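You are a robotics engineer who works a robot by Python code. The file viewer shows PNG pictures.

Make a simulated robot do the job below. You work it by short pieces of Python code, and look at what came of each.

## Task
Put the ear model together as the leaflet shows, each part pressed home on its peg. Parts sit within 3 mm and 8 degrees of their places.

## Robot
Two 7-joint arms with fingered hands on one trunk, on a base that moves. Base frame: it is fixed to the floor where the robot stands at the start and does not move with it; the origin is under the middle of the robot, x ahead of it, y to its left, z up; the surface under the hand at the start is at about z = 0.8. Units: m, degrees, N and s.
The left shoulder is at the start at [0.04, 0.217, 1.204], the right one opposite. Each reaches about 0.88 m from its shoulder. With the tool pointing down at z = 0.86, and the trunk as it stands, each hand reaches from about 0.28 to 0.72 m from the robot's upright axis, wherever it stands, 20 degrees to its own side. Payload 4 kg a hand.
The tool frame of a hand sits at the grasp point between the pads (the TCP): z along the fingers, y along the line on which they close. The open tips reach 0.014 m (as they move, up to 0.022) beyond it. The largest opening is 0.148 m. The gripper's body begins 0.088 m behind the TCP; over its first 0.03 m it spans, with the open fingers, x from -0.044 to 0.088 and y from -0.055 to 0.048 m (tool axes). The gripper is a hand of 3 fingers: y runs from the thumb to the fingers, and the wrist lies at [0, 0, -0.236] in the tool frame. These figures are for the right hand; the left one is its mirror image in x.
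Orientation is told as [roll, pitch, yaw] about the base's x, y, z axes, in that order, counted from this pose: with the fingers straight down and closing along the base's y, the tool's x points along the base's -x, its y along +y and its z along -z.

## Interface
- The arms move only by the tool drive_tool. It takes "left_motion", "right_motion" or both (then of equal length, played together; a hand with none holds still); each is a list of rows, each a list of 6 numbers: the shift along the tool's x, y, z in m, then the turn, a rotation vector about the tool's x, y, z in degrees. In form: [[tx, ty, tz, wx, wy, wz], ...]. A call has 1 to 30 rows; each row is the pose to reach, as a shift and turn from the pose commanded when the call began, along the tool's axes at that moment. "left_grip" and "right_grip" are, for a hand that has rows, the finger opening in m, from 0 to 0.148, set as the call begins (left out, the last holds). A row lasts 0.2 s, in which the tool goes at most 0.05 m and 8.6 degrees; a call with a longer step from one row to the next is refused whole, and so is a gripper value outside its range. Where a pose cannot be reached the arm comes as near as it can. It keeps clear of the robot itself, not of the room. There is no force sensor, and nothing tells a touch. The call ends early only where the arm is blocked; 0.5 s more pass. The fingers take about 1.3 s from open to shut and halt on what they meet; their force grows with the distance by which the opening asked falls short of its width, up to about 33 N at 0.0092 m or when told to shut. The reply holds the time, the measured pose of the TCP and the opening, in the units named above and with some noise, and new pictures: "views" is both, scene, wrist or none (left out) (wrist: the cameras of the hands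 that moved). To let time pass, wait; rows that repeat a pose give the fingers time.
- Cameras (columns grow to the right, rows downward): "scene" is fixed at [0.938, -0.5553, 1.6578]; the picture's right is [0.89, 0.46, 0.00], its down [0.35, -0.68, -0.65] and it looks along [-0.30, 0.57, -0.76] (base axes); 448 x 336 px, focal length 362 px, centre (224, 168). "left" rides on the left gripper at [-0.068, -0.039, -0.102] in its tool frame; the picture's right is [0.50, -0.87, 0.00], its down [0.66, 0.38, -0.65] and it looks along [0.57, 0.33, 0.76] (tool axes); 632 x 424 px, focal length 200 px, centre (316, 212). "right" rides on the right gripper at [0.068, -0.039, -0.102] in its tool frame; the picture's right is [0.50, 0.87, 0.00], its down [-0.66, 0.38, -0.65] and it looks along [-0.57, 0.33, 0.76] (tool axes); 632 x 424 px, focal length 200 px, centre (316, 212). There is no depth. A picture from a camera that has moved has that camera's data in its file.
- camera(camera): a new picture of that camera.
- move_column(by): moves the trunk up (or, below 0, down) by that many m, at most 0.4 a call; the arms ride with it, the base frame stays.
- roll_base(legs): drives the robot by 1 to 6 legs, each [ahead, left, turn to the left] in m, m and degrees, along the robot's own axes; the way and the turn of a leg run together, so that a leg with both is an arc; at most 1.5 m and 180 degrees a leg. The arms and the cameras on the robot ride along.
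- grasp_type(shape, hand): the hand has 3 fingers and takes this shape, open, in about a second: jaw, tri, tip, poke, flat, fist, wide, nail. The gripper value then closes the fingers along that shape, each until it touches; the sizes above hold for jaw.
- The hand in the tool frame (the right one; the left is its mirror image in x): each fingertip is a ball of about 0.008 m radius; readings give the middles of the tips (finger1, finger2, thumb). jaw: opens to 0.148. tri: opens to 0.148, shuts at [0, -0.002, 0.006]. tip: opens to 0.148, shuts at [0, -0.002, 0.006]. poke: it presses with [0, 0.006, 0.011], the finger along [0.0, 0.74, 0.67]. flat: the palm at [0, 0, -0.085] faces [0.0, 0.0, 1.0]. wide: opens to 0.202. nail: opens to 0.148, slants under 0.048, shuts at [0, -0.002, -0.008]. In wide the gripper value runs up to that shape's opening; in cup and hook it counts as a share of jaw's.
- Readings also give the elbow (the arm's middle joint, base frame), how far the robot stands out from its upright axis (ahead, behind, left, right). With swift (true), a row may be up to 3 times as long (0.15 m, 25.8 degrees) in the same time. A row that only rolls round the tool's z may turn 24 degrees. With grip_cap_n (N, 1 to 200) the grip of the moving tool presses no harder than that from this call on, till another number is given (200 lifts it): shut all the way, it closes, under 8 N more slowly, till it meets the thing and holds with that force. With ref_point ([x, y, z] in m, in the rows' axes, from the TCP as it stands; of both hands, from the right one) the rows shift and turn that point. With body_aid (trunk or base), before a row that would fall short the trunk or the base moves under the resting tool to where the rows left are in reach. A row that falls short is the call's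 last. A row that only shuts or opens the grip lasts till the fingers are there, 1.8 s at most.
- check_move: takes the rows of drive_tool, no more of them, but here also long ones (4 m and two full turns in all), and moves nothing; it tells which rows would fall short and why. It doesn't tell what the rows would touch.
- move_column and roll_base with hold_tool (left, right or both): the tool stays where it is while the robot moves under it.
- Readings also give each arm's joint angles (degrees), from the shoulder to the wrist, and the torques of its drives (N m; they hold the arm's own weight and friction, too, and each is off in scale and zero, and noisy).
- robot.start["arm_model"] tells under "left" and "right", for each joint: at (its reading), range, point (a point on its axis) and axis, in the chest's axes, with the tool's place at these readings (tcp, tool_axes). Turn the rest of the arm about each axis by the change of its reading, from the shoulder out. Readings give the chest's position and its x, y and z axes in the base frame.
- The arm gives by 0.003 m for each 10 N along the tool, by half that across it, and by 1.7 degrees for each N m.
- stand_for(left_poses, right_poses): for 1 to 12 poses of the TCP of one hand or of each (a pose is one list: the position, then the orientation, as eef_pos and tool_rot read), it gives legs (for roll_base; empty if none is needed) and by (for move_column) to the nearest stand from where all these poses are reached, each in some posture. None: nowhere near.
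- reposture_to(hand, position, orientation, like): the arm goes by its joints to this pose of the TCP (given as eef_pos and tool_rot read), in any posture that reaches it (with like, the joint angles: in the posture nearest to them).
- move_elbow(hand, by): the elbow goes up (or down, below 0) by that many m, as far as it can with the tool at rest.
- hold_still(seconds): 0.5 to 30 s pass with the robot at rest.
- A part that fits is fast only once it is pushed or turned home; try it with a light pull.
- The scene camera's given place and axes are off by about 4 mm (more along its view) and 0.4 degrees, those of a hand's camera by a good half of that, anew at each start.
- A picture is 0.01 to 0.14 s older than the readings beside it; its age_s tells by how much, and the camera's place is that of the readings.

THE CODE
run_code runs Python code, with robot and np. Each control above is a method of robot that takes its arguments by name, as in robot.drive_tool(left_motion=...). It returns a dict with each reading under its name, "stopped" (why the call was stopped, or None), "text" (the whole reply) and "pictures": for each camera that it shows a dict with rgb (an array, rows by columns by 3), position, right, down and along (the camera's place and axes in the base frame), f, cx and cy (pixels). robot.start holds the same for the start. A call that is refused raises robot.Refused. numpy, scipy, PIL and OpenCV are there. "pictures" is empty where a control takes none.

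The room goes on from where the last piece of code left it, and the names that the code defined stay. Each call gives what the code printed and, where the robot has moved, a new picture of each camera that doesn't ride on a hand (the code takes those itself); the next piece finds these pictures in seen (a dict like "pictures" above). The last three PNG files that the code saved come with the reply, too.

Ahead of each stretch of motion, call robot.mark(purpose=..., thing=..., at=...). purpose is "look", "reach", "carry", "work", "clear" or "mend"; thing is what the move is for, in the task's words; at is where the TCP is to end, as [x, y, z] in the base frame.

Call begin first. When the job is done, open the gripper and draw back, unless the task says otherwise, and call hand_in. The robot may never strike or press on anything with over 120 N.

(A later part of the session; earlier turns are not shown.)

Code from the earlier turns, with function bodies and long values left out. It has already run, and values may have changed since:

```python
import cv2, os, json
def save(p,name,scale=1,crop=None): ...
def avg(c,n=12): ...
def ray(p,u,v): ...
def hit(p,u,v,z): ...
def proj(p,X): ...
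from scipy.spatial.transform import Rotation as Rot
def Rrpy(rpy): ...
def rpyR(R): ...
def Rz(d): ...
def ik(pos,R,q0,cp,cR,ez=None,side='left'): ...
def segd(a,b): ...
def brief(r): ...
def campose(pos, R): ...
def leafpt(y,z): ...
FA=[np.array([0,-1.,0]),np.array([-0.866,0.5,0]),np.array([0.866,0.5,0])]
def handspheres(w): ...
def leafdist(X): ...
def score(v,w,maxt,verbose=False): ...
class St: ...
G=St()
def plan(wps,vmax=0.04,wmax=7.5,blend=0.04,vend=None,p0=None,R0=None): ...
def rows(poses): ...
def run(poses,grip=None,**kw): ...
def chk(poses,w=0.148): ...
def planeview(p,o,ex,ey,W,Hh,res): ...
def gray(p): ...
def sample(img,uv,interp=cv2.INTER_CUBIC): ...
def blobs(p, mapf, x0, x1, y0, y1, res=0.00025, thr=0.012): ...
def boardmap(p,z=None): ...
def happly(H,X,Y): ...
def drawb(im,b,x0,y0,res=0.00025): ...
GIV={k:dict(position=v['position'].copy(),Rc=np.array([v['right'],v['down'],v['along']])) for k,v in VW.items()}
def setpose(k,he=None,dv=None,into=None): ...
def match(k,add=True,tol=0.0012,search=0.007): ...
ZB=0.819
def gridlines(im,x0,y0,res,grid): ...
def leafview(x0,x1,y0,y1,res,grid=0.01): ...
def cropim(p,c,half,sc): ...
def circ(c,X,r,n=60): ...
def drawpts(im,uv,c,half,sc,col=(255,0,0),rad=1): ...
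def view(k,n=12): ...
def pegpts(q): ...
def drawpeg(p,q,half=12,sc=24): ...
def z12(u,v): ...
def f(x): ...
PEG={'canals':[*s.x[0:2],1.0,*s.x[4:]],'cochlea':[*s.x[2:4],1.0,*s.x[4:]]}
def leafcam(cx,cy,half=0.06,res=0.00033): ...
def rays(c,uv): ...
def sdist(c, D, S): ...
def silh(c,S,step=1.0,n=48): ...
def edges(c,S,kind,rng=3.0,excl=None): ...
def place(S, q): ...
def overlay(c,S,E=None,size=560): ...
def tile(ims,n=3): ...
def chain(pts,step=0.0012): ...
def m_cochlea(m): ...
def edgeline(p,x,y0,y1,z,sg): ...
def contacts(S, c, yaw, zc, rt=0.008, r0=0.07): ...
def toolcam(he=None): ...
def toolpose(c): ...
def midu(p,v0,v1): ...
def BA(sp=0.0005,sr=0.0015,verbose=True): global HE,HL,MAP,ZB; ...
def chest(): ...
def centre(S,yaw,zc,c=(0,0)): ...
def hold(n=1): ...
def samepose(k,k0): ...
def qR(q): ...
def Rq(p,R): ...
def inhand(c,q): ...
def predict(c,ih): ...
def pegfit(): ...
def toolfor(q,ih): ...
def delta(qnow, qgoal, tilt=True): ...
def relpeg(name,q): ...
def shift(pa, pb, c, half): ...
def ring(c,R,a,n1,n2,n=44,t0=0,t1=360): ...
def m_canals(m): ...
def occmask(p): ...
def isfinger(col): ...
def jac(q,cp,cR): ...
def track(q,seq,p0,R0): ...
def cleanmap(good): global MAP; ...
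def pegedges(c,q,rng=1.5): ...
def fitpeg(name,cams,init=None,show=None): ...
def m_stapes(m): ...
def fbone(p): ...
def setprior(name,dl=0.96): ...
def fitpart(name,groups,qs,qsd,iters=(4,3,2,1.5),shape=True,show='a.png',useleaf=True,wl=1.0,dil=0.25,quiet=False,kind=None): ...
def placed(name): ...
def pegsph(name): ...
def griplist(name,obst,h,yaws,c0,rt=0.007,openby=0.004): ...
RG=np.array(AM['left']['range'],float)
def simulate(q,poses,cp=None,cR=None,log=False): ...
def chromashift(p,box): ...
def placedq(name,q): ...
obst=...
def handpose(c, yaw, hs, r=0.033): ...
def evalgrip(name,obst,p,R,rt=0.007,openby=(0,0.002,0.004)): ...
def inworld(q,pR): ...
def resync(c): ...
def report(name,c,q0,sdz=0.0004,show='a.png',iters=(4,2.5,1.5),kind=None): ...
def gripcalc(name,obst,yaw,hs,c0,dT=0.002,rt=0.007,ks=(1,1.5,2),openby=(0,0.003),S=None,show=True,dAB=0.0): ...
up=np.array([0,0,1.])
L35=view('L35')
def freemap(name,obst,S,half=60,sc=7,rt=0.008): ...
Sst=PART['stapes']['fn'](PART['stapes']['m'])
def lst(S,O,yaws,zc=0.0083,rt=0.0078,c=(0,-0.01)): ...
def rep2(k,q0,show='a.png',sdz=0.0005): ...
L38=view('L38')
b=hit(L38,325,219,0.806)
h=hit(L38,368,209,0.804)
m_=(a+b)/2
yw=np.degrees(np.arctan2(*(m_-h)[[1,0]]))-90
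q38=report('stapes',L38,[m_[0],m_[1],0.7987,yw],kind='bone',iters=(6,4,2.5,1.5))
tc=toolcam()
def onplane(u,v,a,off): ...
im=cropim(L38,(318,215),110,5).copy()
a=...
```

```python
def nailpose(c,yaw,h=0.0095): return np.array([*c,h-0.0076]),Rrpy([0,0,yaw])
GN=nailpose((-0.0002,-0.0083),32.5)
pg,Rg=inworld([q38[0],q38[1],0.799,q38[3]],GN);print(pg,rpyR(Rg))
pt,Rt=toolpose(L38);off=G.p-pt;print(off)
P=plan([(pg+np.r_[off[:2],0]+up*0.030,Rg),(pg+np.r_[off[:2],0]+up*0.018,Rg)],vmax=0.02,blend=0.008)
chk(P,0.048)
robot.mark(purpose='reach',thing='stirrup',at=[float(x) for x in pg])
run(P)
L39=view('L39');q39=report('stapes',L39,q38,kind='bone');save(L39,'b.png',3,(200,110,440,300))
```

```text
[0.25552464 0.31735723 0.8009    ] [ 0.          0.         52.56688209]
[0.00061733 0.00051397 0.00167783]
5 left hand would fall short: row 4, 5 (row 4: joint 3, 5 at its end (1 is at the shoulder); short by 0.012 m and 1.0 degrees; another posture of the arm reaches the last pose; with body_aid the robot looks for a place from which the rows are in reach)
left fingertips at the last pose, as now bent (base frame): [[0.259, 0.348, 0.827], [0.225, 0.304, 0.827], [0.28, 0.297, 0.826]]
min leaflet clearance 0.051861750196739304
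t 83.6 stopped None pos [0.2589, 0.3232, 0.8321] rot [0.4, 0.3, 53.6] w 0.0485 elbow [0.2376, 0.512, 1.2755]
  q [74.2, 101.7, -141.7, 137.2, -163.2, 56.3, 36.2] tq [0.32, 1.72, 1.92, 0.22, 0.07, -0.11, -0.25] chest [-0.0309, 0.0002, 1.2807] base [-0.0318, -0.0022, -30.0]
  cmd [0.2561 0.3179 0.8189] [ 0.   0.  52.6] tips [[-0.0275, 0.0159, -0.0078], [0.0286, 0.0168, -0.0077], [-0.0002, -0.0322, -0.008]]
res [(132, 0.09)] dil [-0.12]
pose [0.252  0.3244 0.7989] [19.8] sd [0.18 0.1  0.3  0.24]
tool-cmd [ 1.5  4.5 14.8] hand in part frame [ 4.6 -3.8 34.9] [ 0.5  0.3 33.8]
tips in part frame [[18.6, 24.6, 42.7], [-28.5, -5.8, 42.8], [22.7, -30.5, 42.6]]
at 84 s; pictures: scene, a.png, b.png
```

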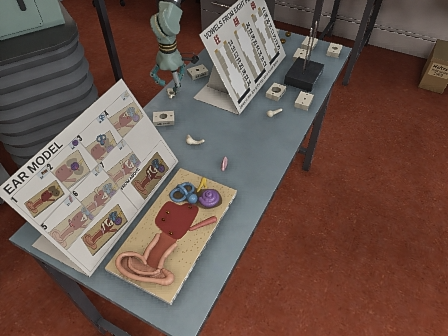

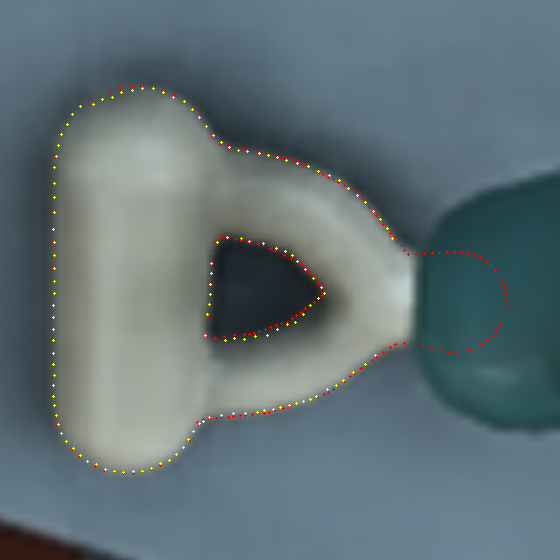

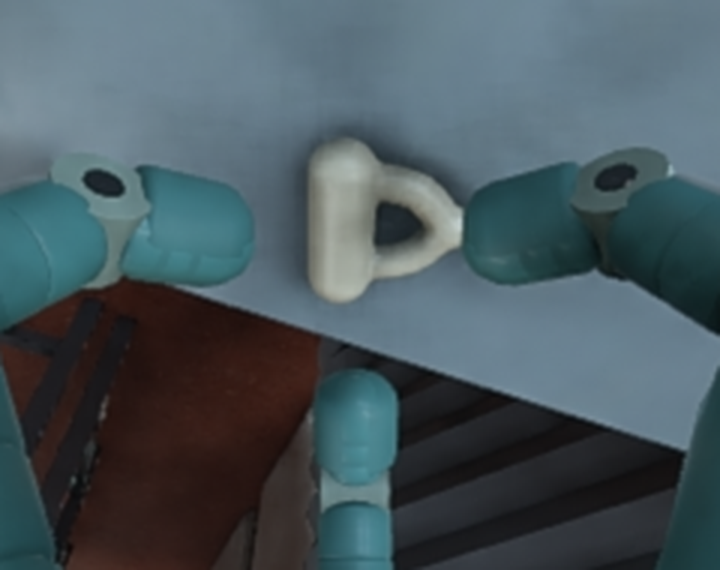

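```python
print(G.r['text'])
print(robot.check_move(left_motion=[[0,0,0,0,0,0]])['text'])
cp,cR=chest();q0=np.array(G.r['left_joint angles'])
def family(p,R,q0,cp,cR,n=14,step=4):
    def solve(q):
        for _ in range(15):
            p_,R_,pts,J=jac(q,cp,cR);e=np.r_[p-p_,Rot.from_matrix(R@R_.T).as_rotvec()];q=q+np.linalg.pinv(J)@e
        return q,pts,J
    q,pts,J=solve(np.array(q0,float));out=[(q,pts[3])]
    for s in (1,-1):
        qq,JJ=q.copy(),J;prev=None
        for i in range(n):
            v=np.linalg.svd(JJ)[2][-1]
            if prev is None: v*=s*np.sign(v[0])
            else: v*=np.sign(v@prev)
            prev=v;qq,pts,JJ=solve(qq+v*step*2);out.append((qq,pts[3]))
    out.sort(key=lambda a:a[0][0])
    for q,e in out: print(np.round(q),np.round(e,3),'margin',round(float(np.minimum(q-RG[:,0],RG[:,1]-q).min()),1))
for dz in (0,-0.03):
    print(dz);family(pg,Rg,q0,cp+[0,0,dz],cR,n=7,step=6)
```

```text
t: 83.6
left_eef_pos: [0.2589, 0.3232, 0.8321]
left_tool_rot: [0.4, 0.3, 53.6]
left_gripper_width: 0.0485
left_shape: nail
left_fingertips: [[-0.0275, 0.0159, -0.0078], [0.0286, 0.0168, -0.0077], [-0.0002, -0.0322, -0.008]]
left_joint angles: [74.2, 101.7, -141.7, 137.2, -163.2, 56.3, 36.2]
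left_joint torques: [0.32, 1.72, 1.92, 0.22, 0.07, -0.11, -0.25]
left_elbow: [0.2376, 0.512, 1.2755]
left hand out of reach, approached as far as the arm can: row 4 (row 4: joint 3, 5 at its end (1 is at the shoulder); short by 0.013 m and 1.0 degrees)
right_eef_pos: [0.2073, -0.2962, 1.1954]
right_tool_rot: [0.0, 0.2, -30.0]
right_gripper_width: 0.1481
right_shape: jaw
right_fingertips: [[0.0709, 0.0409, 0.0056], [-0.0715, 0.0408, 0.0058], [0.0001, -0.0826, 0.0058]]
right_joint angles: [102.2, 35.5, -72.7, 125.0, -114.4, 130.3, 136.7]
right_joint torques: [13.85, -0.32, 5.11, -1.4, 0.08, -0.03, 0.2]
right_elbow: [0.062, -0.5246, 1.3572]
left joints allow a turn about the tool's z of: [210.0, -130.0]
trunk travel left (down, up): [-0.457, 0.048]
robot x, y, heading: [-0.0318, -0.0022, -30.0]
stands out: [0.44, 0.276, 0.653, 0.475]
chest position: [-0.0309, 0.0002, 1.2807]
chest axes: [[0.8669, -0.4986, -0.0016], [0.4986, 0.8669, -0.0008], [0.0018, -0.0001, 1.0]]
every row is in reach
left fingertips at the last pose, as now bent (base frame): [[0.262, 0.352, 0.843], [0.229, 0.308, 0.843], [0.284, 0.302, 0.843]]
0
[  18.   91.  -95.  133. -175.   51.   55.] [0.294 0.485 1.257] margin -10.7
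[  26.   91. -104.  133. -175.   51.   55.] [0.293 0.485 1.257] margin -10.6
[  35.   91. -112.  133. -174.   51.   55.] [0.292 0.485 1.257] margin -10.5
[  43.   91. -121.  133. -174.   51.   54.] [0.292 0.486 1.257] margin -10.3
[  52.   91. -129.  133. -174.   51.   54.] [0.291 0.486 1.256] margin -10.2
[  61.   91. -137.  133. -174.   51.   54.] [0.29  0.487 1.256] margin -10.0
[  69.   91. -146.  133. -174.   51.   53.] [0.288 0.488 1.256] margin -9.7
[  78.   92. -154.  133. -173.   52.   52.] [0.285 0.489 1.255] margin -9.3
[  87.   93. -162.  133. -172.   52.   50.] [0.28  0.492 1.253] margin -14.8
[  95.   95. -168.  133. -171.   53.   47.] [0.27  0.497 1.25 ] margin -21.3
[ 100.   98. -171.  133. -168.   56.   40.] [0.251 0.505 1.243] margin -24.1
[ 104.  103. -171.  133. -166.   59.   32.] [0.224 0.514 1.232] margin -24.2
[ 108.  109. -170.  133. -164.   64.   23.] [0.195 0.52  1.219] margin -23.0
[ 111.  114. -168.  133. -163.   69.   14.] [0.165 0.523 1.202] margin -21.3
[ 113.  120. -166.  133. -162.   74.    6.] [0.136 0.522 1.184] margin -19.2
-0.03
[  14.   95.  -90.  138. -173.   52.   54.] [0.289 0.488 1.255] margin -8.7
[  23.   95.  -98.  138. -172.   52.   52.] [0.285 0.49  1.254] margin -8.0
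[  31.   96. -106.  138. -171.   53.   51.] [0.281 0.493 1.253] margin -7.3
[  40.   96. -114.  138. -170.   53.   49.] [0.276 0.495 1.251] margin -6.5
[  49.   96. -122.  138. -170.   54.   47.] [0.271 0.498 1.249] margin -5.6
[  58.   97. -129.  138. -169.   54.   45.] [0.264 0.501 1.247] margin -4.7
[  66.   98. -137.  138. -168.   56.   42.] [0.256 0.505 1.244] margin -3.5
[  75.  100. -144.  138. -166.   57.   39.] [0.246 0.509 1.239] margin -2.2
[  83.  102. -150.  138. -165.   59.   34.] [0.231 0.515 1.233] margin -2.8
[  91.  106. -154.  138. -163.   62.   28.] [0.211 0.521 1.223] margin -7.2
[  97.  110. -157.  138. -161.   66.   21.] [0.186 0.526 1.21 ] margin -9.8
[ 103.  115. -158.  138. -160.   71.   13.] [0.159 0.528 1.193] margin -10.8
[ 107.  120. -158.  138. -160.   77.    5.] [0.132 0.527 1.173] margin -10.7
[ 111.  125. -157.  138. -161.   83.   -3.] [0.106 0.523 1.152] margin -9.8
[ 115.  130. -156.  138. -162.   89.  -11.] [0.081 0.515 1.13 ] margin -8.5
at 84 s; pictures: scene
```

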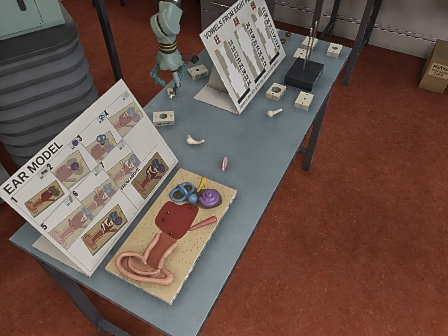

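```python
G.p=np.array([0.2585,0.3212,0.8350]);G.R=Rrpy([0.4,0.3,53.4])
print(robot.check_move(left_motion=rows([(pg,Rg)]))['text'])
print(robot.stand_for(left_poses=[[*map(float,pg),0,0,52.5]])['text'])
for d in ((0,0,-0.05),(0,0,-0.065),(0,-0.03,0),(0,-0.03,-0.02)):
    print(d);family(pg,Rg,q0,cp+d,cR,n=5,step=8)
```

```text
left hand would fall short: row 1 (row 1: joint 3, 5 at its end (1 is at the shoulder); short by 0.024 m and 1.0 degrees; another posture of the arm reaches the last pose; with body_aid the robot looks for a place from which the rows are in reach)
left fingertips at the last pose, as now bent (base frame): [[0.259, 0.348, 0.809], [0.226, 0.305, 0.809], [0.281, 0.298, 0.809]]
legs: []
by: 0.0
(0, 0, -0.05)
[  15.   98.  -89.  141. -171.   52.   52.] [0.284 0.49  1.254] margin -6.8
[  27.   99. -100.  141. -169.   53.   49.] [0.276 0.495 1.251] margin -5.3
[  38.   99. -110.  141. -168.   54.   46.] [0.266 0.5   1.248] margin -3.7
[  50.  100. -120.  141. -166.   55.   42.] [0.256 0.505 1.244] margin -2.1
[  62.  101. -129.  141. -164.   57.   38.] [0.242 0.511 1.238] margin -0.4
[  73.  104. -138.  141. -162.   60.   32.] [0.225 0.517 1.229] margin 1.6
[  84.  107. -145.  141. -160.   64.   25.] [0.201 0.524 1.217] margin 2.1
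[  93.  112. -149.  141. -159.   70.   17.] [0.171 0.529 1.198] margin -2.4
[ 101.  118. -151.  141. -158.   77.    7.] [0.138 0.531 1.174] margin -4.5
[ 108.  125. -152.  141. -159.   85.   -3.] [0.105 0.526 1.145] margin -4.7
[ 114.  131. -151.  141. -161.   93.  -13.] [0.075 0.516 1.114] margin -3.8
(0, 0, -0.065)
[  14.  101.  -88.  143. -169.   52.   52.] [0.281 0.49  1.255] margin -5.4
[  26.  101.  -98.  143. -167.   53.   48.] [0.27  0.496 1.251] margin -3.4
[  38.  101. -107.  143. -166.   55.   44.] [0.259 0.502 1.246] margin -1.5
[  49.  102. -117.  143. -164.   57.   39.] [0.246 0.509 1.24 ] margin 0.4
[  61.  104. -126.  143. -162.   59.   34.] [0.23  0.515 1.232] margin 1.4
[  72.  107. -134.  143. -160.   62.   28.] [0.211 0.522 1.222] margin 1.4
[  83.  110. -141.  143. -158.   67.   21.] [0.186 0.528 1.206] margin 1.4
[  92.  115. -145.  143. -157.   73.   12.] [0.156 0.532 1.185] margin 1.4
[ 101.  121. -147.  143. -157.   81.    3.] [0.125 0.532 1.159] margin -0.2
[ 108.  127. -148.  143. -158.   89.   -7.] [0.094 0.526 1.129] margin -0.7
[ 114.  133. -147.  143. -161.   98.  -16.] [0.067 0.514 1.097] margin -0.1
(0, -0.03, 0)
[  18.   94.  -99.  130. -175.   43.   57.] [0.287 0.459 1.275] margin -10.7
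[  30.   94. -109.  130. -174.   44.   56.] [0.283 0.461 1.274] margin -9.8
[  41.   94. -120.  130. -173.   44.   54.] [0.278 0.464 1.273] margin -8.7
[  53.   95. -131.  130. -171.   45.   51.] [0.272 0.467 1.272] margin -7.3
[  65.   96. -141.  130. -170.   46.   48.] [0.263 0.471 1.27 ] margin -5.6
[  76.   98. -150.  130. -167.   47.   43.] [0.25  0.477 1.266] margin -3.1
[  86.  102. -157.  130. -164.   50.   35.] [0.228 0.485 1.258] margin -9.8
[  94.  107. -160.  130. -160.   54.   25.] [0.198 0.493 1.246] margin -13.2
[ 101.  114. -161.  130. -158.   60.   14.] [0.162 0.498 1.228] margin -13.8
[ 106.  121. -160.  130. -157.   67.    3.] [0.125 0.498 1.205] margin -12.7
[ 111.  128. -158.  130. -158.   75.   -7.] [0.09  0.491 1.179] margin -10.7
(0, -0.03, -0.02)
[  16.   97.  -95.  133. -173.   43.   56.] [0.284 0.461 1.275] margin -9.3
[  28.   97. -106.  133. -172.   44.   53.] [0.276 0.465 1.273] margin -7.6
[  39.   98. -116.  133. -170.   45.   50.] [0.268 0.469 1.271] margin -5.7
[  51.   99. -126.  133. -168.   46.   46.] [0.258 0.474 1.268] margin -3.7
[  62.  100. -135.  133. -165.   48.   41.] [0.244 0.48  1.264] margin -1.3
[  73.  103. -143.  133. -163.   50.   35.] [0.226 0.487 1.257] margin 1.5
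[  83.  107. -149.  133. -160.   54.   26.] [0.201 0.494 1.246] margin -2.4
[  92.  112. -153.  133. -157.   60.   17.] [0.17 0.5  1.23] margin -5.9
[  99.  119. -154.  133. -156.   66.    6.] [0.135 0.502 1.208] margin -7.0
[ 105.  125. -153.  133. -156.   74.   -4.] [0.099 0.498 1.182] margin -6.5
[ 111.  132. -152.  133. -158.   83.  -14.] [0.067 0.488 1.153] margin -4.9
at 84 s; pictures: scene
```

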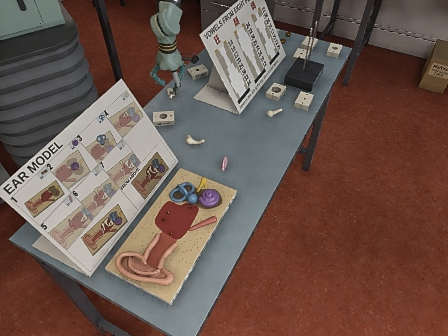

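```python
for z in (0.840,0.845,0.850,0.855,0.860,0.865,0.87):
    o=[]
    for dx,dy in ((0,0),(-0.004,-0.004)):
        r=robot.check_move(left_motion=rows([(np.r_[pg[0]+dx,pg[1]+dy,z],Rg)]));o.append(r['text'].split('\n')[0][:110])
    print(z,o)
for d in ((-0.03,0,0),(-0.04,0,-0.03),(-0.04,-0.02,-0.03)):
    print(d);family(pg,Rg,q0,cp+d,cR,n=4,step=8)
```

```text
0.84 ['every row is in reach', 'every row is in reach']
0.845 ['every row is in reach', 'every row is in reach']
0.85 ['every row is in reach', 'every row is in reach']
0.855 ['every row is in reach', 'every row is in reach']
0.86 ['every row is in reach', 'every row is in reach']
0.865 ['every row is in reach', 'every row is in reach']
0.87 ['every row is in reach', 'every row is in reach']
(-0.03, 0, 0)
[  31.   91. -103.  130. -164.   49.   47.] [0.264 0.485 1.26 ] margin -0.5
[  43.   91. -114.  130. -164.   49.   47.] [0.263 0.486 1.26 ] margin -0.3
[  54.   92. -125.  130. -164.   50.   46.] [0.261 0.486 1.259] margin -0.0
[  66.   92. -136.  130. -164.   50.   45.] [0.259 0.488 1.258] margin 0.3
[  77.   92. -147.  130. -163.   50.   44.] [0.255 0.49  1.257] margin -0.4
[  89.   94. -158.  130. -162.   51.   42.] [0.248 0.493 1.254] margin -10.9
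[  99.   97. -166.  130. -161.   54.   37.] [0.233 0.5   1.247] margin -19.0
[ 107.  102. -169.  130. -159.   58.   28.] [0.207 0.51  1.233] margin -21.9
[ 112.  109. -168.  130. -157.   65.   17.] [0.171 0.518 1.212] margin -21.4
(-0.04, 0, -0.03)
[  28.   96.  -95.  133. -158.   50.   42.] [0.245 0.49  1.256] margin 5.8
[  40.   96. -106.  133. -157.   51.   40.] [0.24  0.494 1.253] margin 6.5
[  51.   96. -116.  133. -157.   53.   37.] [0.233 0.497 1.25 ] margin 7.3
[  63.   97. -126.  133. -156.   54.   35.] [0.225 0.501 1.245] margin 8.1
[  75.   99. -136.  133. -155.   56.   31.] [0.215 0.505 1.239] margin 9.0
[  86.  101. -145.  133. -154.   59.   26.] [0.2   0.511 1.23 ] margin 1.7
[  97.  105. -152.  133. -153.   64.   20.] [0.178 0.518 1.216] margin -5.1
[ 105.  110. -156.  133. -153.   70.   11.] [0.15  0.523 1.194] margin -8.7
[ 113.  117. -157.  133. -154.   78.    2.] [0.118 0.523 1.166] margin -9.7
(-0.04, -0.02, -0.03)
[  26.   98.  -95.  131. -157.   45.   41.] [0.24  0.473 1.268] margin 7.2
[  38.   98. -105.  131. -156.   47.   38.] [0.232 0.477 1.264] margin 8.5
[  49.   99. -116.  131. -154.   48.   35.] [0.223 0.482 1.26 ] margin 9.7
[  61.  100. -125.  131. -153.   50.   31.] [0.212 0.487 1.255] margin 10.9
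[  73.  102. -135.  131. -152.   53.   27.] [0.198 0.492 1.247] margin 12.1
[  84.  105. -142.  131. -151.   57.   21.] [0.18  0.499 1.235] margin 4.6
[  94.  109. -148.  131. -150.   63.   13.] [0.155 0.504 1.218] margin -1.1
[ 103.  114. -151.  131. -150.   70.    5.] [0.125 0.507 1.195] margin -4.2
[ 110.  121. -152.  131. -152.   78.   -5.] [0.095 0.505 1.166] margin -5.1
at 84 s; pictures: scene
```

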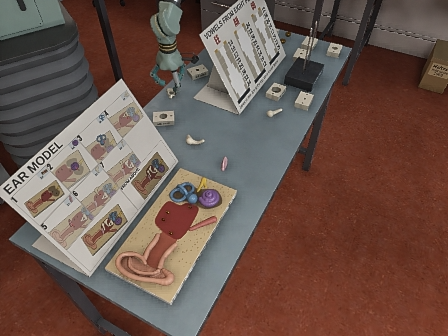

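```python
print(robot.check_move(left_motion=rows([(G.p+up*0.045,G.R)]))['text'])
def cmdpose():
    # rough commanded TCP from check_move's fingertips
    r=robot.check_move(left_motion=[[0,0,0,0,0,0]]);T=np.array(r['left fingertips at the last pose, as now bent (base frame)'])
    return T.mean(0)-G.R@np.array(G.r['left_fingertips']).mean(0)
def safe(P):
    r=robot.check_move(left_motion=rows(P));ok='every row is in reach' in r['text']
    if not ok: print(r['text'])
    return ok
r=robot.move_column(by=-0.045,hold_tool='left');G.r=r;brief(r);print(r['text'][:700]);print(cmdpose())
```

```text
every row is in reach
left fingertips at the last pose, as now bent (base frame): [[0.261, 0.352, 0.888], [0.229, 0.308, 0.888], [0.284, 0.302, 0.888]]
t 85.0 stopped None pos [0.258, 0.3221, 0.8343] rot [0.4, 0.3, 53.5] w 0.0485 elbow [0.1947, 0.5271, 1.2521]
  q [70.3, 109.9, -129.1, 143.4, -155.2, 62.9, 24.0] tq [-1.48, 3.16, 2.72, 0.64, 0.04, -0.19, -0.17] chest [-0.0306, 0.0003, 1.2355] base [-0.0317, -0.0023, -30.0]
t: 85.0
left_eef_pos: [0.258, 0.3221, 0.8343]
left_tool_rot: [0.4, 0.3, 53.5]
left_gripper_width: 0.0485
left_shape: nail
left_fingertips: [[-0.0275, 0.0159, -0.0078], [0.0286, 0.0168, -0.0077], [-0.0002, -0.0322, -0.008]]
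left_joint angles: [70.3, 109.9, -129.1, 143.4, -155.2, 62.9, 24.0]
left_joint torques: [-1.48, 3.16, 2.72, 0.64, 0.04, -0.19, -0.17]
left_elbow: [0.1947, 0.5271, 1.2521]
right_eef_pos: [0.2086, -0.2948, 1.1507]
right_tool_rot: [0.0, 0.2, -30.0]
right_gripper_width: 0.1481
right_shape: jaw
right_fingertips: [[0.0709, 0.0409, 0.0056], [-0.0715, 0.0408, 0.0058], [0.0001, -0.0826, 0.0058]]
right_joint angles: [102.3, 35.5, -72.8, 124.9, -114.4, 130.1, 136.7]
right_joint torqu
[0.25757764 0.32147448 0.83416423]
at 85 s; pictures: scene
```

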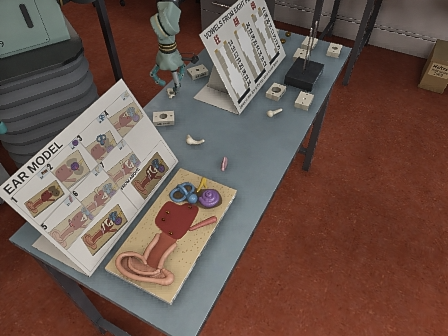

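```python
L40=view('L40');q40=report('stapes',L40,q39,kind='bone',show=None)
pt,Rt=toolpose(L40);print(pt,rpyR(Rt))
G.p=np.array([pt[0],pt[1],0.8342]);G.R=Rrpy([0.4,0.3,53.5])
pg,Rg=inworld([q40[0],q40[1],0.799,q40[3]],GN);print(pg,rpyR(Rg))
P=plan([(pg+up*0.015,Rg)],vmax=0.012)
if safe(P+[(pg,Rg)]):
    run(P);L41=view('L41');q41=report('stapes',L41,q40,kind='bone');save(L41,'b.png',3,(200,110,440,300))
```

```text
res [(131, 0.1)] dil [-0.13]
pose [0.252  0.3246 0.799 ] [19.7] sd [0.19 0.1  0.3  0.24]
tool-cmd [-1.2  0.6 -0.9] hand in part frame [ 4.1 -4.4 35.1] [ 0.5  0.3 33.9]
tips in part frame [[18.1, 24.1, 42.9], [-29.0, -6.4, 43.1], [22.2, -31.1, 42.9]]
[0.25733583 0.32179885 0.83412588] [ 0.46759863  0.33745842 53.58892496]
[0.25464512 0.31668741 0.8009    ] [ 0.          0.         52.23426817]
t 86.2 stopped None pos [0.256, 0.3169, 0.8147] rot [-0.3, 0.1, 52.4] w 0.0485 elbow [0.2126, 0.5218, 1.2425]
  q [72.2, 106.3, -135.8, 142.0, -161.5, 60.6, 29.8] tq [0.07, 2.38, 2.73, 0.07, -0.16, -0.31, -0.05] chest [-0.0306, 0.0003, 1.2356] base [-0.0318, -0.0022, -30.0]
  cmd [0.2546 0.3167 0.8159] [ 0.   0.  52.2] tips [[-0.0275, 0.0159, -0.0078], [0.0286, 0.0168, -0.0077], [-0.0002, -0.0322, -0.008]]
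res [(148, 0.09)] dil [-0.13]
pose [0.2538 0.3243 0.7993] [19.8] sd [0.16 0.08 0.25 0.2 ]
tool-cmd [ 1.4  0.4 -0.4] hand in part frame [-0.3 -7.6 16.2] [-0.3  0.1 32.6]
tips in part frame [[14.3, 20.7, 23.9], [-33.5, -8.8, 23.9], [17.2, -34.5, 24.4]]
at 86 s; pictures: scene, a.png, b.png
```

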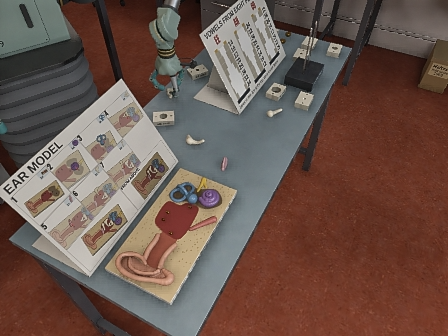

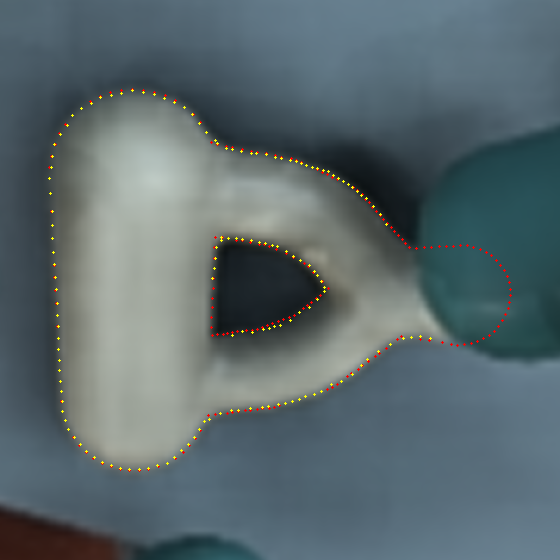

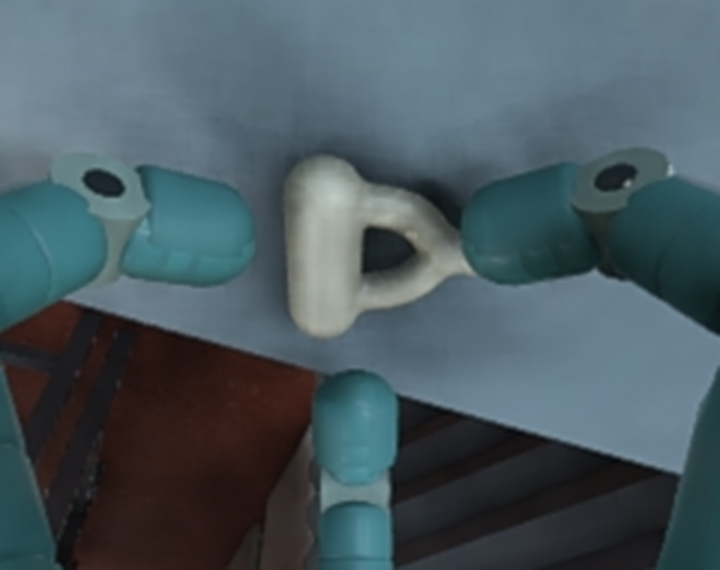

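```python
d=Rz(19.8)@np.array([0.0001,-0.0005,-0.0142])
P=plan([(G.p+d,G.R)],vmax=0.007)
if safe(P):
    run(P);L42=view('L42');q42=report('stapes',L42,q41,kind='bone');save(L42,'b.png',3,(200,110,440,300))
```

```text
t 87.4 stopped None pos [0.2542, 0.3163, 0.8007] rot [-0.3, 0.1, 52.4] w 0.0485 elbow [0.2272, 0.5125, 1.2332]
  q [74.0, 103.8, -139.9, 140.4, -164.0, 59.3, 33.4] tq [0.22, 2.48, 2.16, 0.78, -0.04, -0.12, -0.18] chest [-0.0319, -0.0, 1.2338] base [-0.0317, -0.0022, -30.0]
  cmd [0.2549 0.3163 0.8017] [ 0.   0.  52.2] tips [[-0.0275, 0.0159, -0.0078], [0.0286, 0.0168, -0.0077], [-0.0002, -0.0322, -0.008]]
res [(160, 0.09)] dil [-0.2]
pose [0.2537 0.3247 0.7994] [20.4] sd [0.17 0.08 0.23 0.19]
tool-cmd [ 1.1 -0.6 -0.7] hand in part frame [-1.  -9.2  1.5] [-0.3  0.1 32. ]
tips in part frame [[13.9, 18.9, 9.2], [-34.2, -10.1, 9.2], [16.2, -36.4, 9.7]]
at 87 s; pictures: scene, a.png, b.png
```

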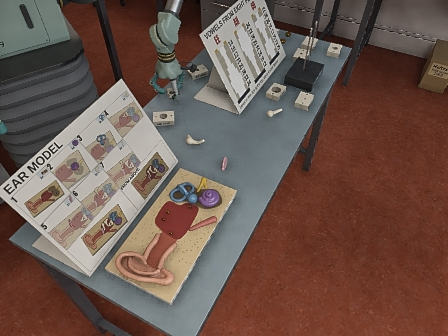

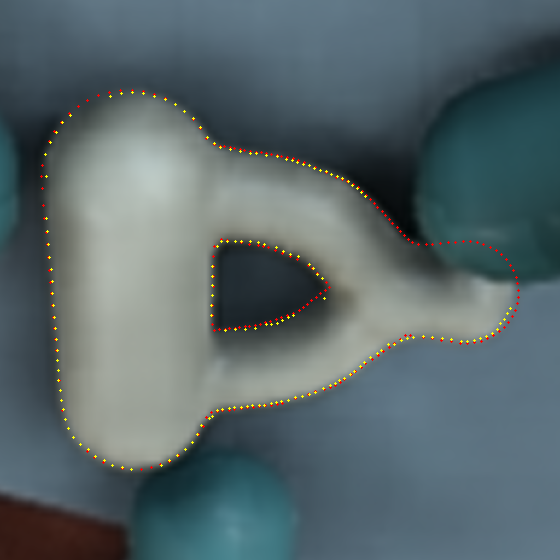

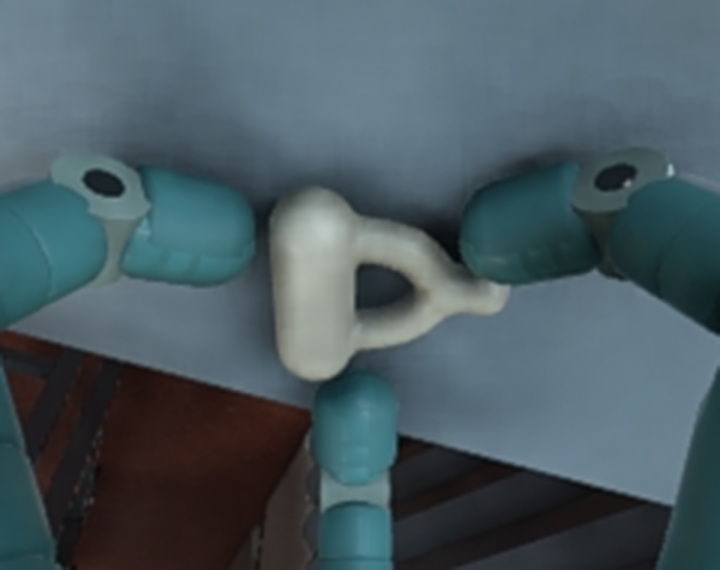

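```python
d=Rz(20.4)@np.array([0.0009,0.0007,-0.0012])
P=[(G.p+d,Rz(0.8)@G.R)]
if safe(P):
    run(P);run(hold(1),0.0,grip_cap_n=5)
    L43=view('L43');q43=report('stapes',L43,list(q42)+[0,0],sdz=0.001,kind='bone',iters=(6,4,2.5,1.5));save(L43,'b.png',3,(200,110,440,300))
```

```text
t 88.0 stopped None pos [0.2577, 0.3168, 0.8003] rot [-0.3, 0.1, 52.8] w 0.0486 elbow [0.2272, 0.5125, 1.2332]
  q [74.1, 104.0, -139.8, 140.1, -163.5, 59.0, 33.3] tq [-0.85, 2.33, 2.5, 0.07, 0.01, -0.17, -0.23] chest [-0.0319, -0.0, 1.2338] base [-0.0317, -0.0022, -30.0]
  cmd [0.2555 0.3172 0.8005] [ 0.  0. 53.] tips [[-0.0269, 0.016, -0.0088], [0.0286, 0.0168, -0.0077], [-0.0002, -0.0322, -0.008]]
t 88.8 stopped None pos [0.2577, 0.3173, 0.8005] rot [-0.3, 0.0, 52.9] w 0.0336 elbow [0.2225, 0.5153, 1.2326]
  q [74.1, 104.1, -139.7, 140.1, -163.3, 59.0, 33.2] tq [-0.14, 2.48, 2.42, 0.52, -0.04, -0.15, -0.19] chest [-0.0319, -0.0, 1.2338] base [-0.0317, -0.0022, -30.0]
  cmd [0.2555 0.3172 0.8005] [ 0.  0. 53.] tips [[-0.0213, 0.012, -0.0083], [0.0211, 0.0115, -0.0075], [-0.0008, -0.0236, -0.0083]]
res [(109, 0.08)] dil [-0.13]
pose [0.2535 0.3262 0.7981] [10.9  0.8  0.5] sd [0.3  0.14 0.38 0.27 0.38 0.49]
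tool-cmd [ 1.4  0.7 -0.9] hand in part frame [ 1.8 -8.8  1.6] [-1.2  0.5 42. ]
tips in part frame [[9.5, 14.6, 9.5], [-21.7, -14.2, 9.1], [18.1, -25.6, 10.4]]
at 89 s; pictures: scene, a.png, b.png
```

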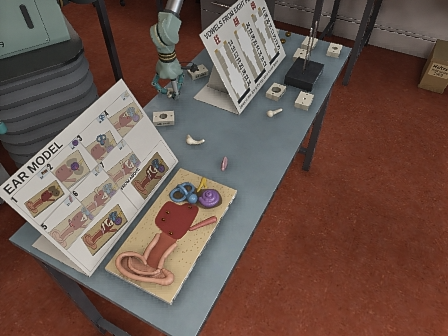

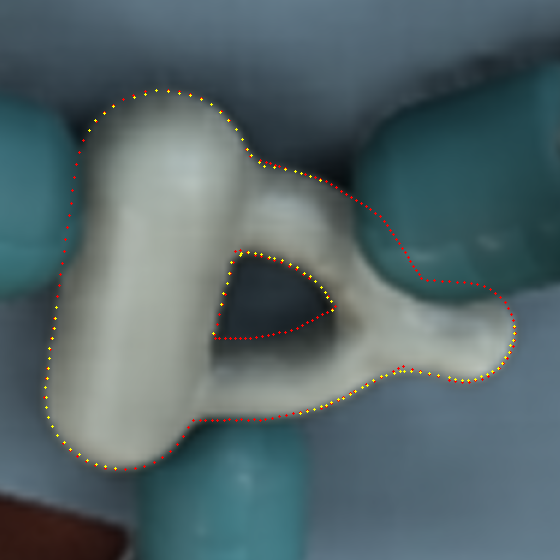

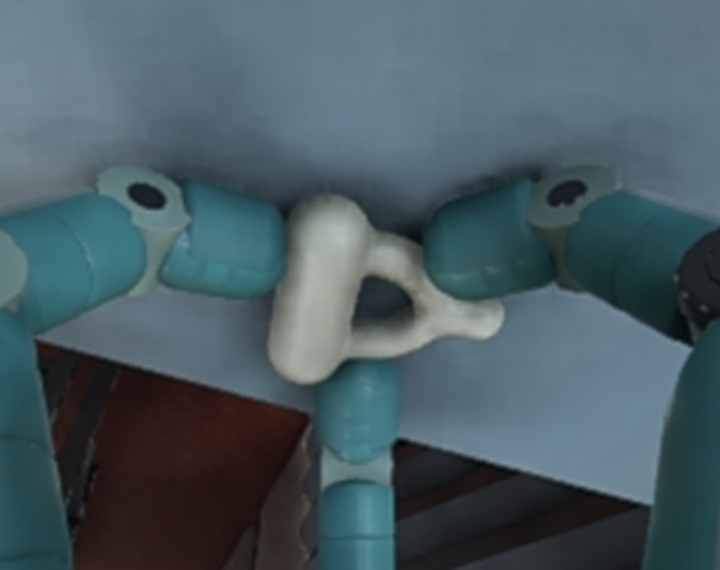

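```python
robot.mark(purpose='carry',thing='stirrup',at=[0.592,-0.111,0.835])
P=[(G.p+up*h,G.R) for h in (0.006,0.014,0.022)]
if safe(P):
    IH0=inhand(L43,q43);run(P)
    L44=view('L44');q44=report('stapes',L44,predict(L44,IH0),sdz=0.002,kind='bone',iters=(6,4,2.5,1.5));save(L44,'b.png',3,(200,110,440,300))
```

```text
t 90.0 stopped None pos [0.2566, 0.3164, 0.8216] rot [-0.3, 0.0, 52.9] w 0.0321 elbow [0.2102, 0.5167, 1.2475]
  q [71.9, 106.7, -134.7, 142.4, -160.7, 61.1, 29.5] tq [-1.29, 2.32, 2.93, 1.43, 0.0, -0.15, -0.16] chest [-0.0315, -0.0002, 1.2389] base [-0.0318, -0.0022, -30.0]
  cmd [0.2555 0.3172 0.8225] [ 0.  0. 53.] tips [[-0.0198, 0.0117, -0.0093], [0.0188, 0.0105, -0.0089], [-0.0003, -0.0243, -0.0086]]
res [(108, 0.06)] dil [-0.17]
pose [0.255  0.325  0.8204] [8.1 1.5 2.6] sd [0.31 0.15 0.39 0.25 0.36 0.52]
tool-cmd [ 1.7 -0.3 -1.2] hand in part frame [ 1.  -8.3  1.2] [-3.2 -0.1 44.8]
tips in part frame [[6.4, 14.3, 9.8], [-20.1, -13.8, 9.4], [17.9, -25.0, 11.1]]
at 90 s; pictures: scene, a.png, b.png
```

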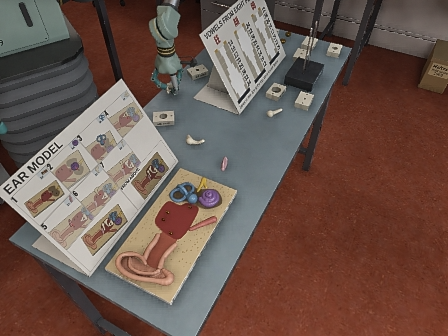

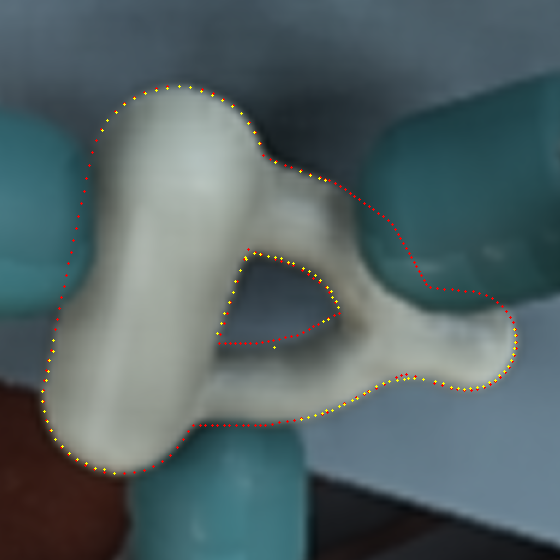

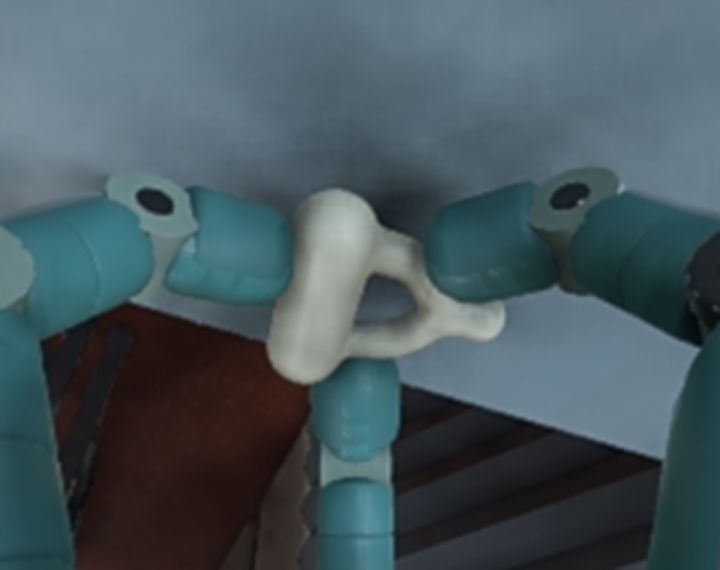

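```python
IH=inhand(L44,q44)
def links(tips=None,back=(0.0204,-0.0082)):
    tips=np.array(G.r['left_fingertips'] if tips is None else tips);o=[]
    for t in tips:
        a=np.r_[t[:2],0]/np.linalg.norm(t[:2]);d=t+a*back[0]+[0,0,back[1]]
        o.append(np.array([[*(t+(d-t)*s),0.008+0.001*s] for s in np.linspace(0,1,9)]))
    return o
def clear(q,O=obst):
    p,R=toolfor(q,IH);Ow=O.copy();Ow[:,2]+=ZB;out=[]
    for L in links():
        X=p+L[:,:3]@R.T;D=np.linalg.norm(X[:,None]-Ow[None,:,:3],axis=2)-L[:,3:]-Ow[None,:,3]
        out.append((round(D[:5].min()*1000,1),round(D[5:].min()*1000,1),round(((X[:,2]-L[:,3]).min()-ZB)*1000,1)))
    Sw=place(Sst,q);D=np.linalg.norm(Sw[:,None,:3]-Ow[None,:,:3],axis=2)-Sw[:,3:]-Ow[None,:,3]
    return out,'part',round(D.min()*1000,1),'head',round((Sw[-1,2]-0.0049-ZB)*1000,1)
px,py=PEG['stapes'][:2]
print(np.round(placedq if not callable(placedq) else 0,4) if False else '')
O2=obst[np.linalg.norm(obst[:,:2]-[px,py],axis=1)>0.008]
for psi in (0,-5,-8,-12):
    for h in (0.0064,0.005,0.0035):
        print(psi,h,clear([px+0.0003,py,ZB+h,psi,np.degrees(h/0.036)*0.9,0],O2))
ph,Rh=toolfor([px,py,ZB+0.019,-8,6,0],IH);print(ph,rpyR(Rh))
P2=plan([((0.275,0.285,0.838),52),((0.335,0.215,0.858),50),((0.50,0.14,0.876),44),(ph+up*0.035,Rh),(ph,Rh)],vmax=0.035,blend=0.05)
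q2,_,cl=simulate(G.r['left_joint angles'],P2,log=True);chk(P2,0.05)
```

```text
0 0.0064 ([(np.float64(0.1), np.float64(2.2), np.float64(10.4)), (np.float64(14.4), np.float64(14.3), np.float64(5.5)), (np.float64(36.5), np.float64(48.9), np.float64(5.4))], 'part', np.float64(4.6), 'head', np.float64(0.6))
0 0.005 ([(np.float64(-1.2), np.float64(0.6), np.float64(8.6)), (np.float64(13.8), np.float64(13.6), np.float64(4.6)), (np.float64(36.2), np.float64(48.5), np.float64(4.9))], 'part', np.float64(4.2), 'head', np.float64(0.5))
0 0.0035 ([(np.float64(-2.5), np.float64(-0.9), np.float64(6.6)), (np.float64(13.0), np.float64(12.9), np.float64(3.7)), (np.float64(35.9), np.float64(48.1), np.float64(4.4))], 'part', np.float64(3.8), 'head', np.float64(0.3))
-5 0.0064 ([(np.float64(1.3), np.float64(3.8), np.float64(10.3)), (np.float64(12.1), np.float64(11.9), np.float64(5.8)), (np.float64(36.8), np.float64(49.3), np.float64(5.2))], 'part', np.float64(3.9), 'head', np.float64(0.6))
-5 0.005 ([(np.float64(0.2), np.float64(2.4), np.float64(8.5)), (np.float64(11.3), np.float64(11.1), np.float64(4.9)), (np.float64(36.5), np.float64(49.0), np.float64(4.7))], 'part', np.float64(3.5), 'head', np.float64(0.5))
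-5 0.0035 ([(np.float64(-1.0), np.float64(0.9), np.float64(6.5)), (np.float64(10.5), np.float64(10.2), np.float64(3.9)), (np.float64(36.2), np.float64(48.5), np.float64(4.3))], 'part', np.float64(3.1), 'head', np.float64(0.3))
-8 0.0064 ([(np.float64(2.1), np.float64(4.9), np.float64(10.2)), (np.float64(10.8), np.float64(10.6), np.float64(6.0)), (np.float64(37.0), np.float64(49.6), np.float64(5.0))], 'part', np.float64(3.4), 'head', np.float64(0.6))
-8 0.005 ([(np.float64(1.0), np.float64(3.5), np.float64(8.4)), (np.float64(9.9), np.float64(9.7), np.float64(5.0)), (np.float64(36.7), np.float64(49.2), np.float64(4.6))], 'part', np.float64(2.9), 'head', np.float64(0.5))
-8 0.0035 ([(np.float64(-0.1), np.float64(1.4), np.float64(6.5)), (np.float64(9.1), np.float64(8.7), np.float64(4.0)), (np.float64(36.4), np.float64(48.8), np.float64(4.2))], 'part', np.float64(2.6), 'head', np.float64(0.3))
-12 0.0064 ([(np.float64(3.1), np.float64(6.2), np.float64(10.1)), (np.float64(9.1), np.float64(8.9), np.float64(6.2)), (np.float64(37.1), np.float64(49.8), np.float64(4.9))], 'part', np.float64(2.6), 'head', np.float64(0.7))
-12 0.005 ([(np.float64(2.1), np.float64(3.9), np.float64(8.3)), (np.float64(8.2), np.float64(7.9), np.float64(5.2)), (np.float64(36.8), np.float64(49.4), np.float64(4.5))], 'part', np.float64(2.1), 'head', np.float64(0.5))
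-12 0.0035 ([(np.float64(1.1), np.float64(1.3), np.float64(6.4)), (np.float64(7.3), np.float64(6.8), np.float64(4.1)), (np.float64(36.5), np.float64(49.0), np.float64(4.1))], 'part', np.float64(1.7), 'head', np.float64(0.4))
[ 0.59005678 -0.11059539  0.83852364] [ 1.61741781 -3.70888673 36.6193473 ]
[0.261 0.308 0.827] [  72.  105. -133.  142. -159.   63.   29.] [0.22 0.52 1.24] 0.135 0.004
[0.279 0.281 0.839] [  74.  100. -129.  142. -155.   68.   28.] [0.25 0.51 1.23] 0.112 0.0129
[0.301 0.255 0.847] [  76.   95. -125.  142. -152.   73.   29.] [0.28 0.49 1.22] 0.093 0.0122
[0.325 0.23  0.854] [  79.   90. -122.  142. -148.   77.   29.] [0.31 0.48 1.22] 0.082 0.0049
[0.352 0.209 0.859] [  81.   86. -120.  140. -144.   79.   28.] [0.33 0.46 1.22] 0.073 0.0
[0.383 0.193 0.863] [  84.   82. -118.  135. -139.   80.   24.] [0.35 0.44 1.22] 0.067 0.0
[0.414 0.179 0.867] [  85.   79. -116.  130. -134.   80.   20.] [0.37 0.43 1.22] 0.071 0.0
[0.446 0.165 0.87 ] [  87.   75. -115.  124. -130.   80.   15.] [0.38 0.41 1.22] 0.082 0.0
[0.477 0.148 0.873] [  88.   71. -114.  117. -126.   80.   11.] [0.4  0.39 1.22] 0.097 0.0
[0.501 0.123 0.875] [  88.   66. -113.  112. -123.   80.    9.] [0.42 0.36 1.22] 0.107 0.0
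[0.517 0.093 0.876] [  88.   61. -112.  107. -122.   80.    8.] [0.43 0.33 1.22] 0.099 0.0
[0.529 0.06  0.875] [  88.   55. -112.  103. -121.   81.    8.] [0.45 0.3  1.22] 0.098 0.0
[0.541 0.027 0.875] [  88.   49. -111.   98. -119.   82.    7.] [0.46 0.27 1.22] 0.106 0.0
[ 0.552 -0.006  0.875] [  87.   44. -111.   92. -118.   82.    5.] [0.47 0.23 1.22] 0.116 0.0
[ 0.564 -0.039  0.874] [  87.   38. -110.   85. -116.   83.    3.] [0.47 0.19 1.21] 0.126 0.0
[ 0.576 -0.072  0.874] [  86.   32. -110.   77. -115.   84.   -1.] [0.47 0.16 1.21] 0.136 0.0
[ 0.588 -0.104  0.871] [  86.   26. -110.   68. -113.   85.   -5.] [0.47 0.12 1.2 ] 0.144 0.0
[ 0.59  -0.111  0.847] [  83.   24. -109.   63. -113.   83.   -6.] [0.46 0.11 1.19] 0.136 0.0
[ 0.59  -0.111  0.839] [  82.   24. -109.   62. -113.   82.   -7.] [0.46 0.1  1.18] 0.133 0.0
19 left hand would fall short: row 2, 3, 4 (row 2: joint 4 at its end (1 is at the shoulder); short by 0.032 m and 1.0 degrees; another posture of the arm reaches the last pose; with body_aid the robot looks for a place from which the rows are in reach)
left fingertips at the last pose, as now bent (base frame): [[0.599, -0.09, 0.851], [0.569, -0.114, 0.848], [0.605, -0.13, 0.849]]
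min leaflet clearance 0.0442625307354481
at 90 s; pictures: scene
```

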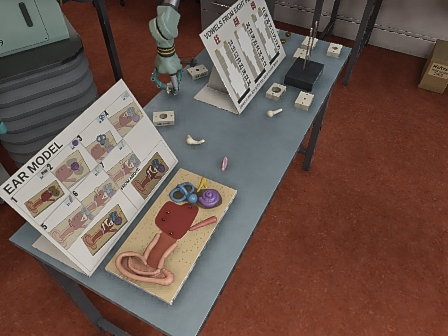

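```python
r=robot.move_column(by=0.04);G.r=r;brief(r);print(r['left_fingertips'],cmdpose())
L45=view('L45');q45=report('stapes',L45,predict(L45,IH),sdz=0.002,kind='bone',iters=(4,2.5,1.5))
G.p=G.p+up*0.04;print(G.p,toolpose(L45)[0])
```

```text
t 91.2 stopped the arm was blocked; the commanded pose is now the measured one pos [0.2563, 0.3169, 0.8499] rot [-0.3, 0.0, 52.9] w 0.0321 elbow [0.2061, 0.5217, 1.2752]
  q [68.9, 107.8, -130.8, 143.7, -159.6, 61.6, 28.5] tq [-1.54, 3.85, 2.45, 0.77, 0.02, -0.12, -0.21] chest [-0.0315, -0.0011, 1.2596] base [-0.0317, -0.0022, -30.0]
[[-0.0198, 0.0117, -0.0093], [0.0188, 0.0105, -0.0089], [-0.0003, -0.0243, -0.0086]] [0.25451346 0.31674137 0.85273333]
res [(122, 0.1)] dil [-0.14]
pose [0.2538 0.3249 0.8499] [8.1 0.7 2.7] sd [0.33 0.15 0.41 0.25 0.38 0.52]
tool-cmd [ 0.8 -0.3 28.8] hand in part frame [ 1.3 -8.2  1.5] [-2.8 -0.8 44.8]
tips in part frame [[6.7, 14.2, 10.5], [-19.8, -13.8, 9.6], [18.2, -25.0, 11.3]]
[0.25550813 0.31722066 0.8625    ] [0.25631912 0.316952   0.8512579 ]
at 91 s; pictures: scene, a.png
```

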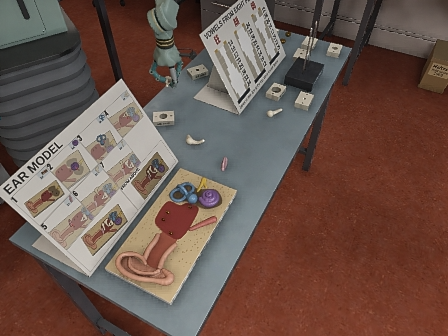

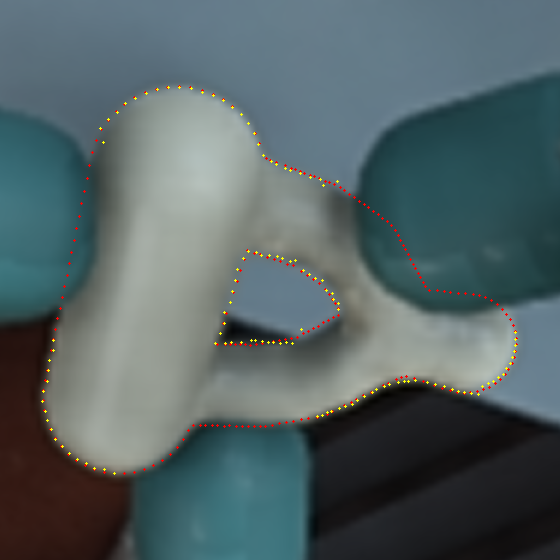

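```python
print(r['text'])
s=avg('scene',8);save(s,'a.png',2.5)
rr_=avg('right',6);save(rr_,'b.png',1.5);save(L45,'c.png',1.5)
```

```text
t: 91.2
left_eef_pos: [0.2563, 0.3169, 0.8499]
left_tool_rot: [-0.3, 0.0, 52.9]
left_gripper_width: 0.0321
left_shape: nail
left_fingertips: [[-0.0198, 0.0117, -0.0093], [0.0188, 0.0105, -0.0089], [-0.0003, -0.0243, -0.0086]]
left_joint angles: [68.9, 107.8, -130.8, 143.7, -159.6, 61.6, 28.5]
left_joint torques: [-1.54, 3.85, 2.45, 0.77, 0.02, -0.12, -0.21]
left_elbow: [0.2061, 0.5217, 1.2752]
right_eef_pos: [0.2092, -0.2956, 1.1817]
right_tool_rot: [0.0, 0.1, -30.0]
right_gripper_width: 0.1481
right_shape: jaw
right_fingertips: [[0.0709, 0.0409, 0.0056], [-0.0715, 0.0408, 0.0058], [0.0001, -0.0826, 0.0058]]
right_joint angles: [103.1, 35.3, -72.7, 124.3, -113.9, 130.6, 136.3]
right_joint torques: [14.58, -1.22, 5.53, -1.85, 0.15, 0.1, 0.13]
right_elbow: [0.0639, -0.5221, 1.3404]
trunk travel left (down, up): [-0.431, 0.075]
robot x, y, heading: [-0.0317, -0.0022, -30.0]
stands out: [0.44, 0.276, 0.647, 0.474]
chest position: [-0.0315, -0.0011, 1.2596]
chest axes: [[0.8668, -0.4986, -0.0017], [0.4986, 0.8668, -0.0007], [0.0018, -0.0003, 1.0]]
stopped: the arm was blocked; the commanded pose is now the measured one
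at 91 s; pictures: a.png, b.png, c.png
```

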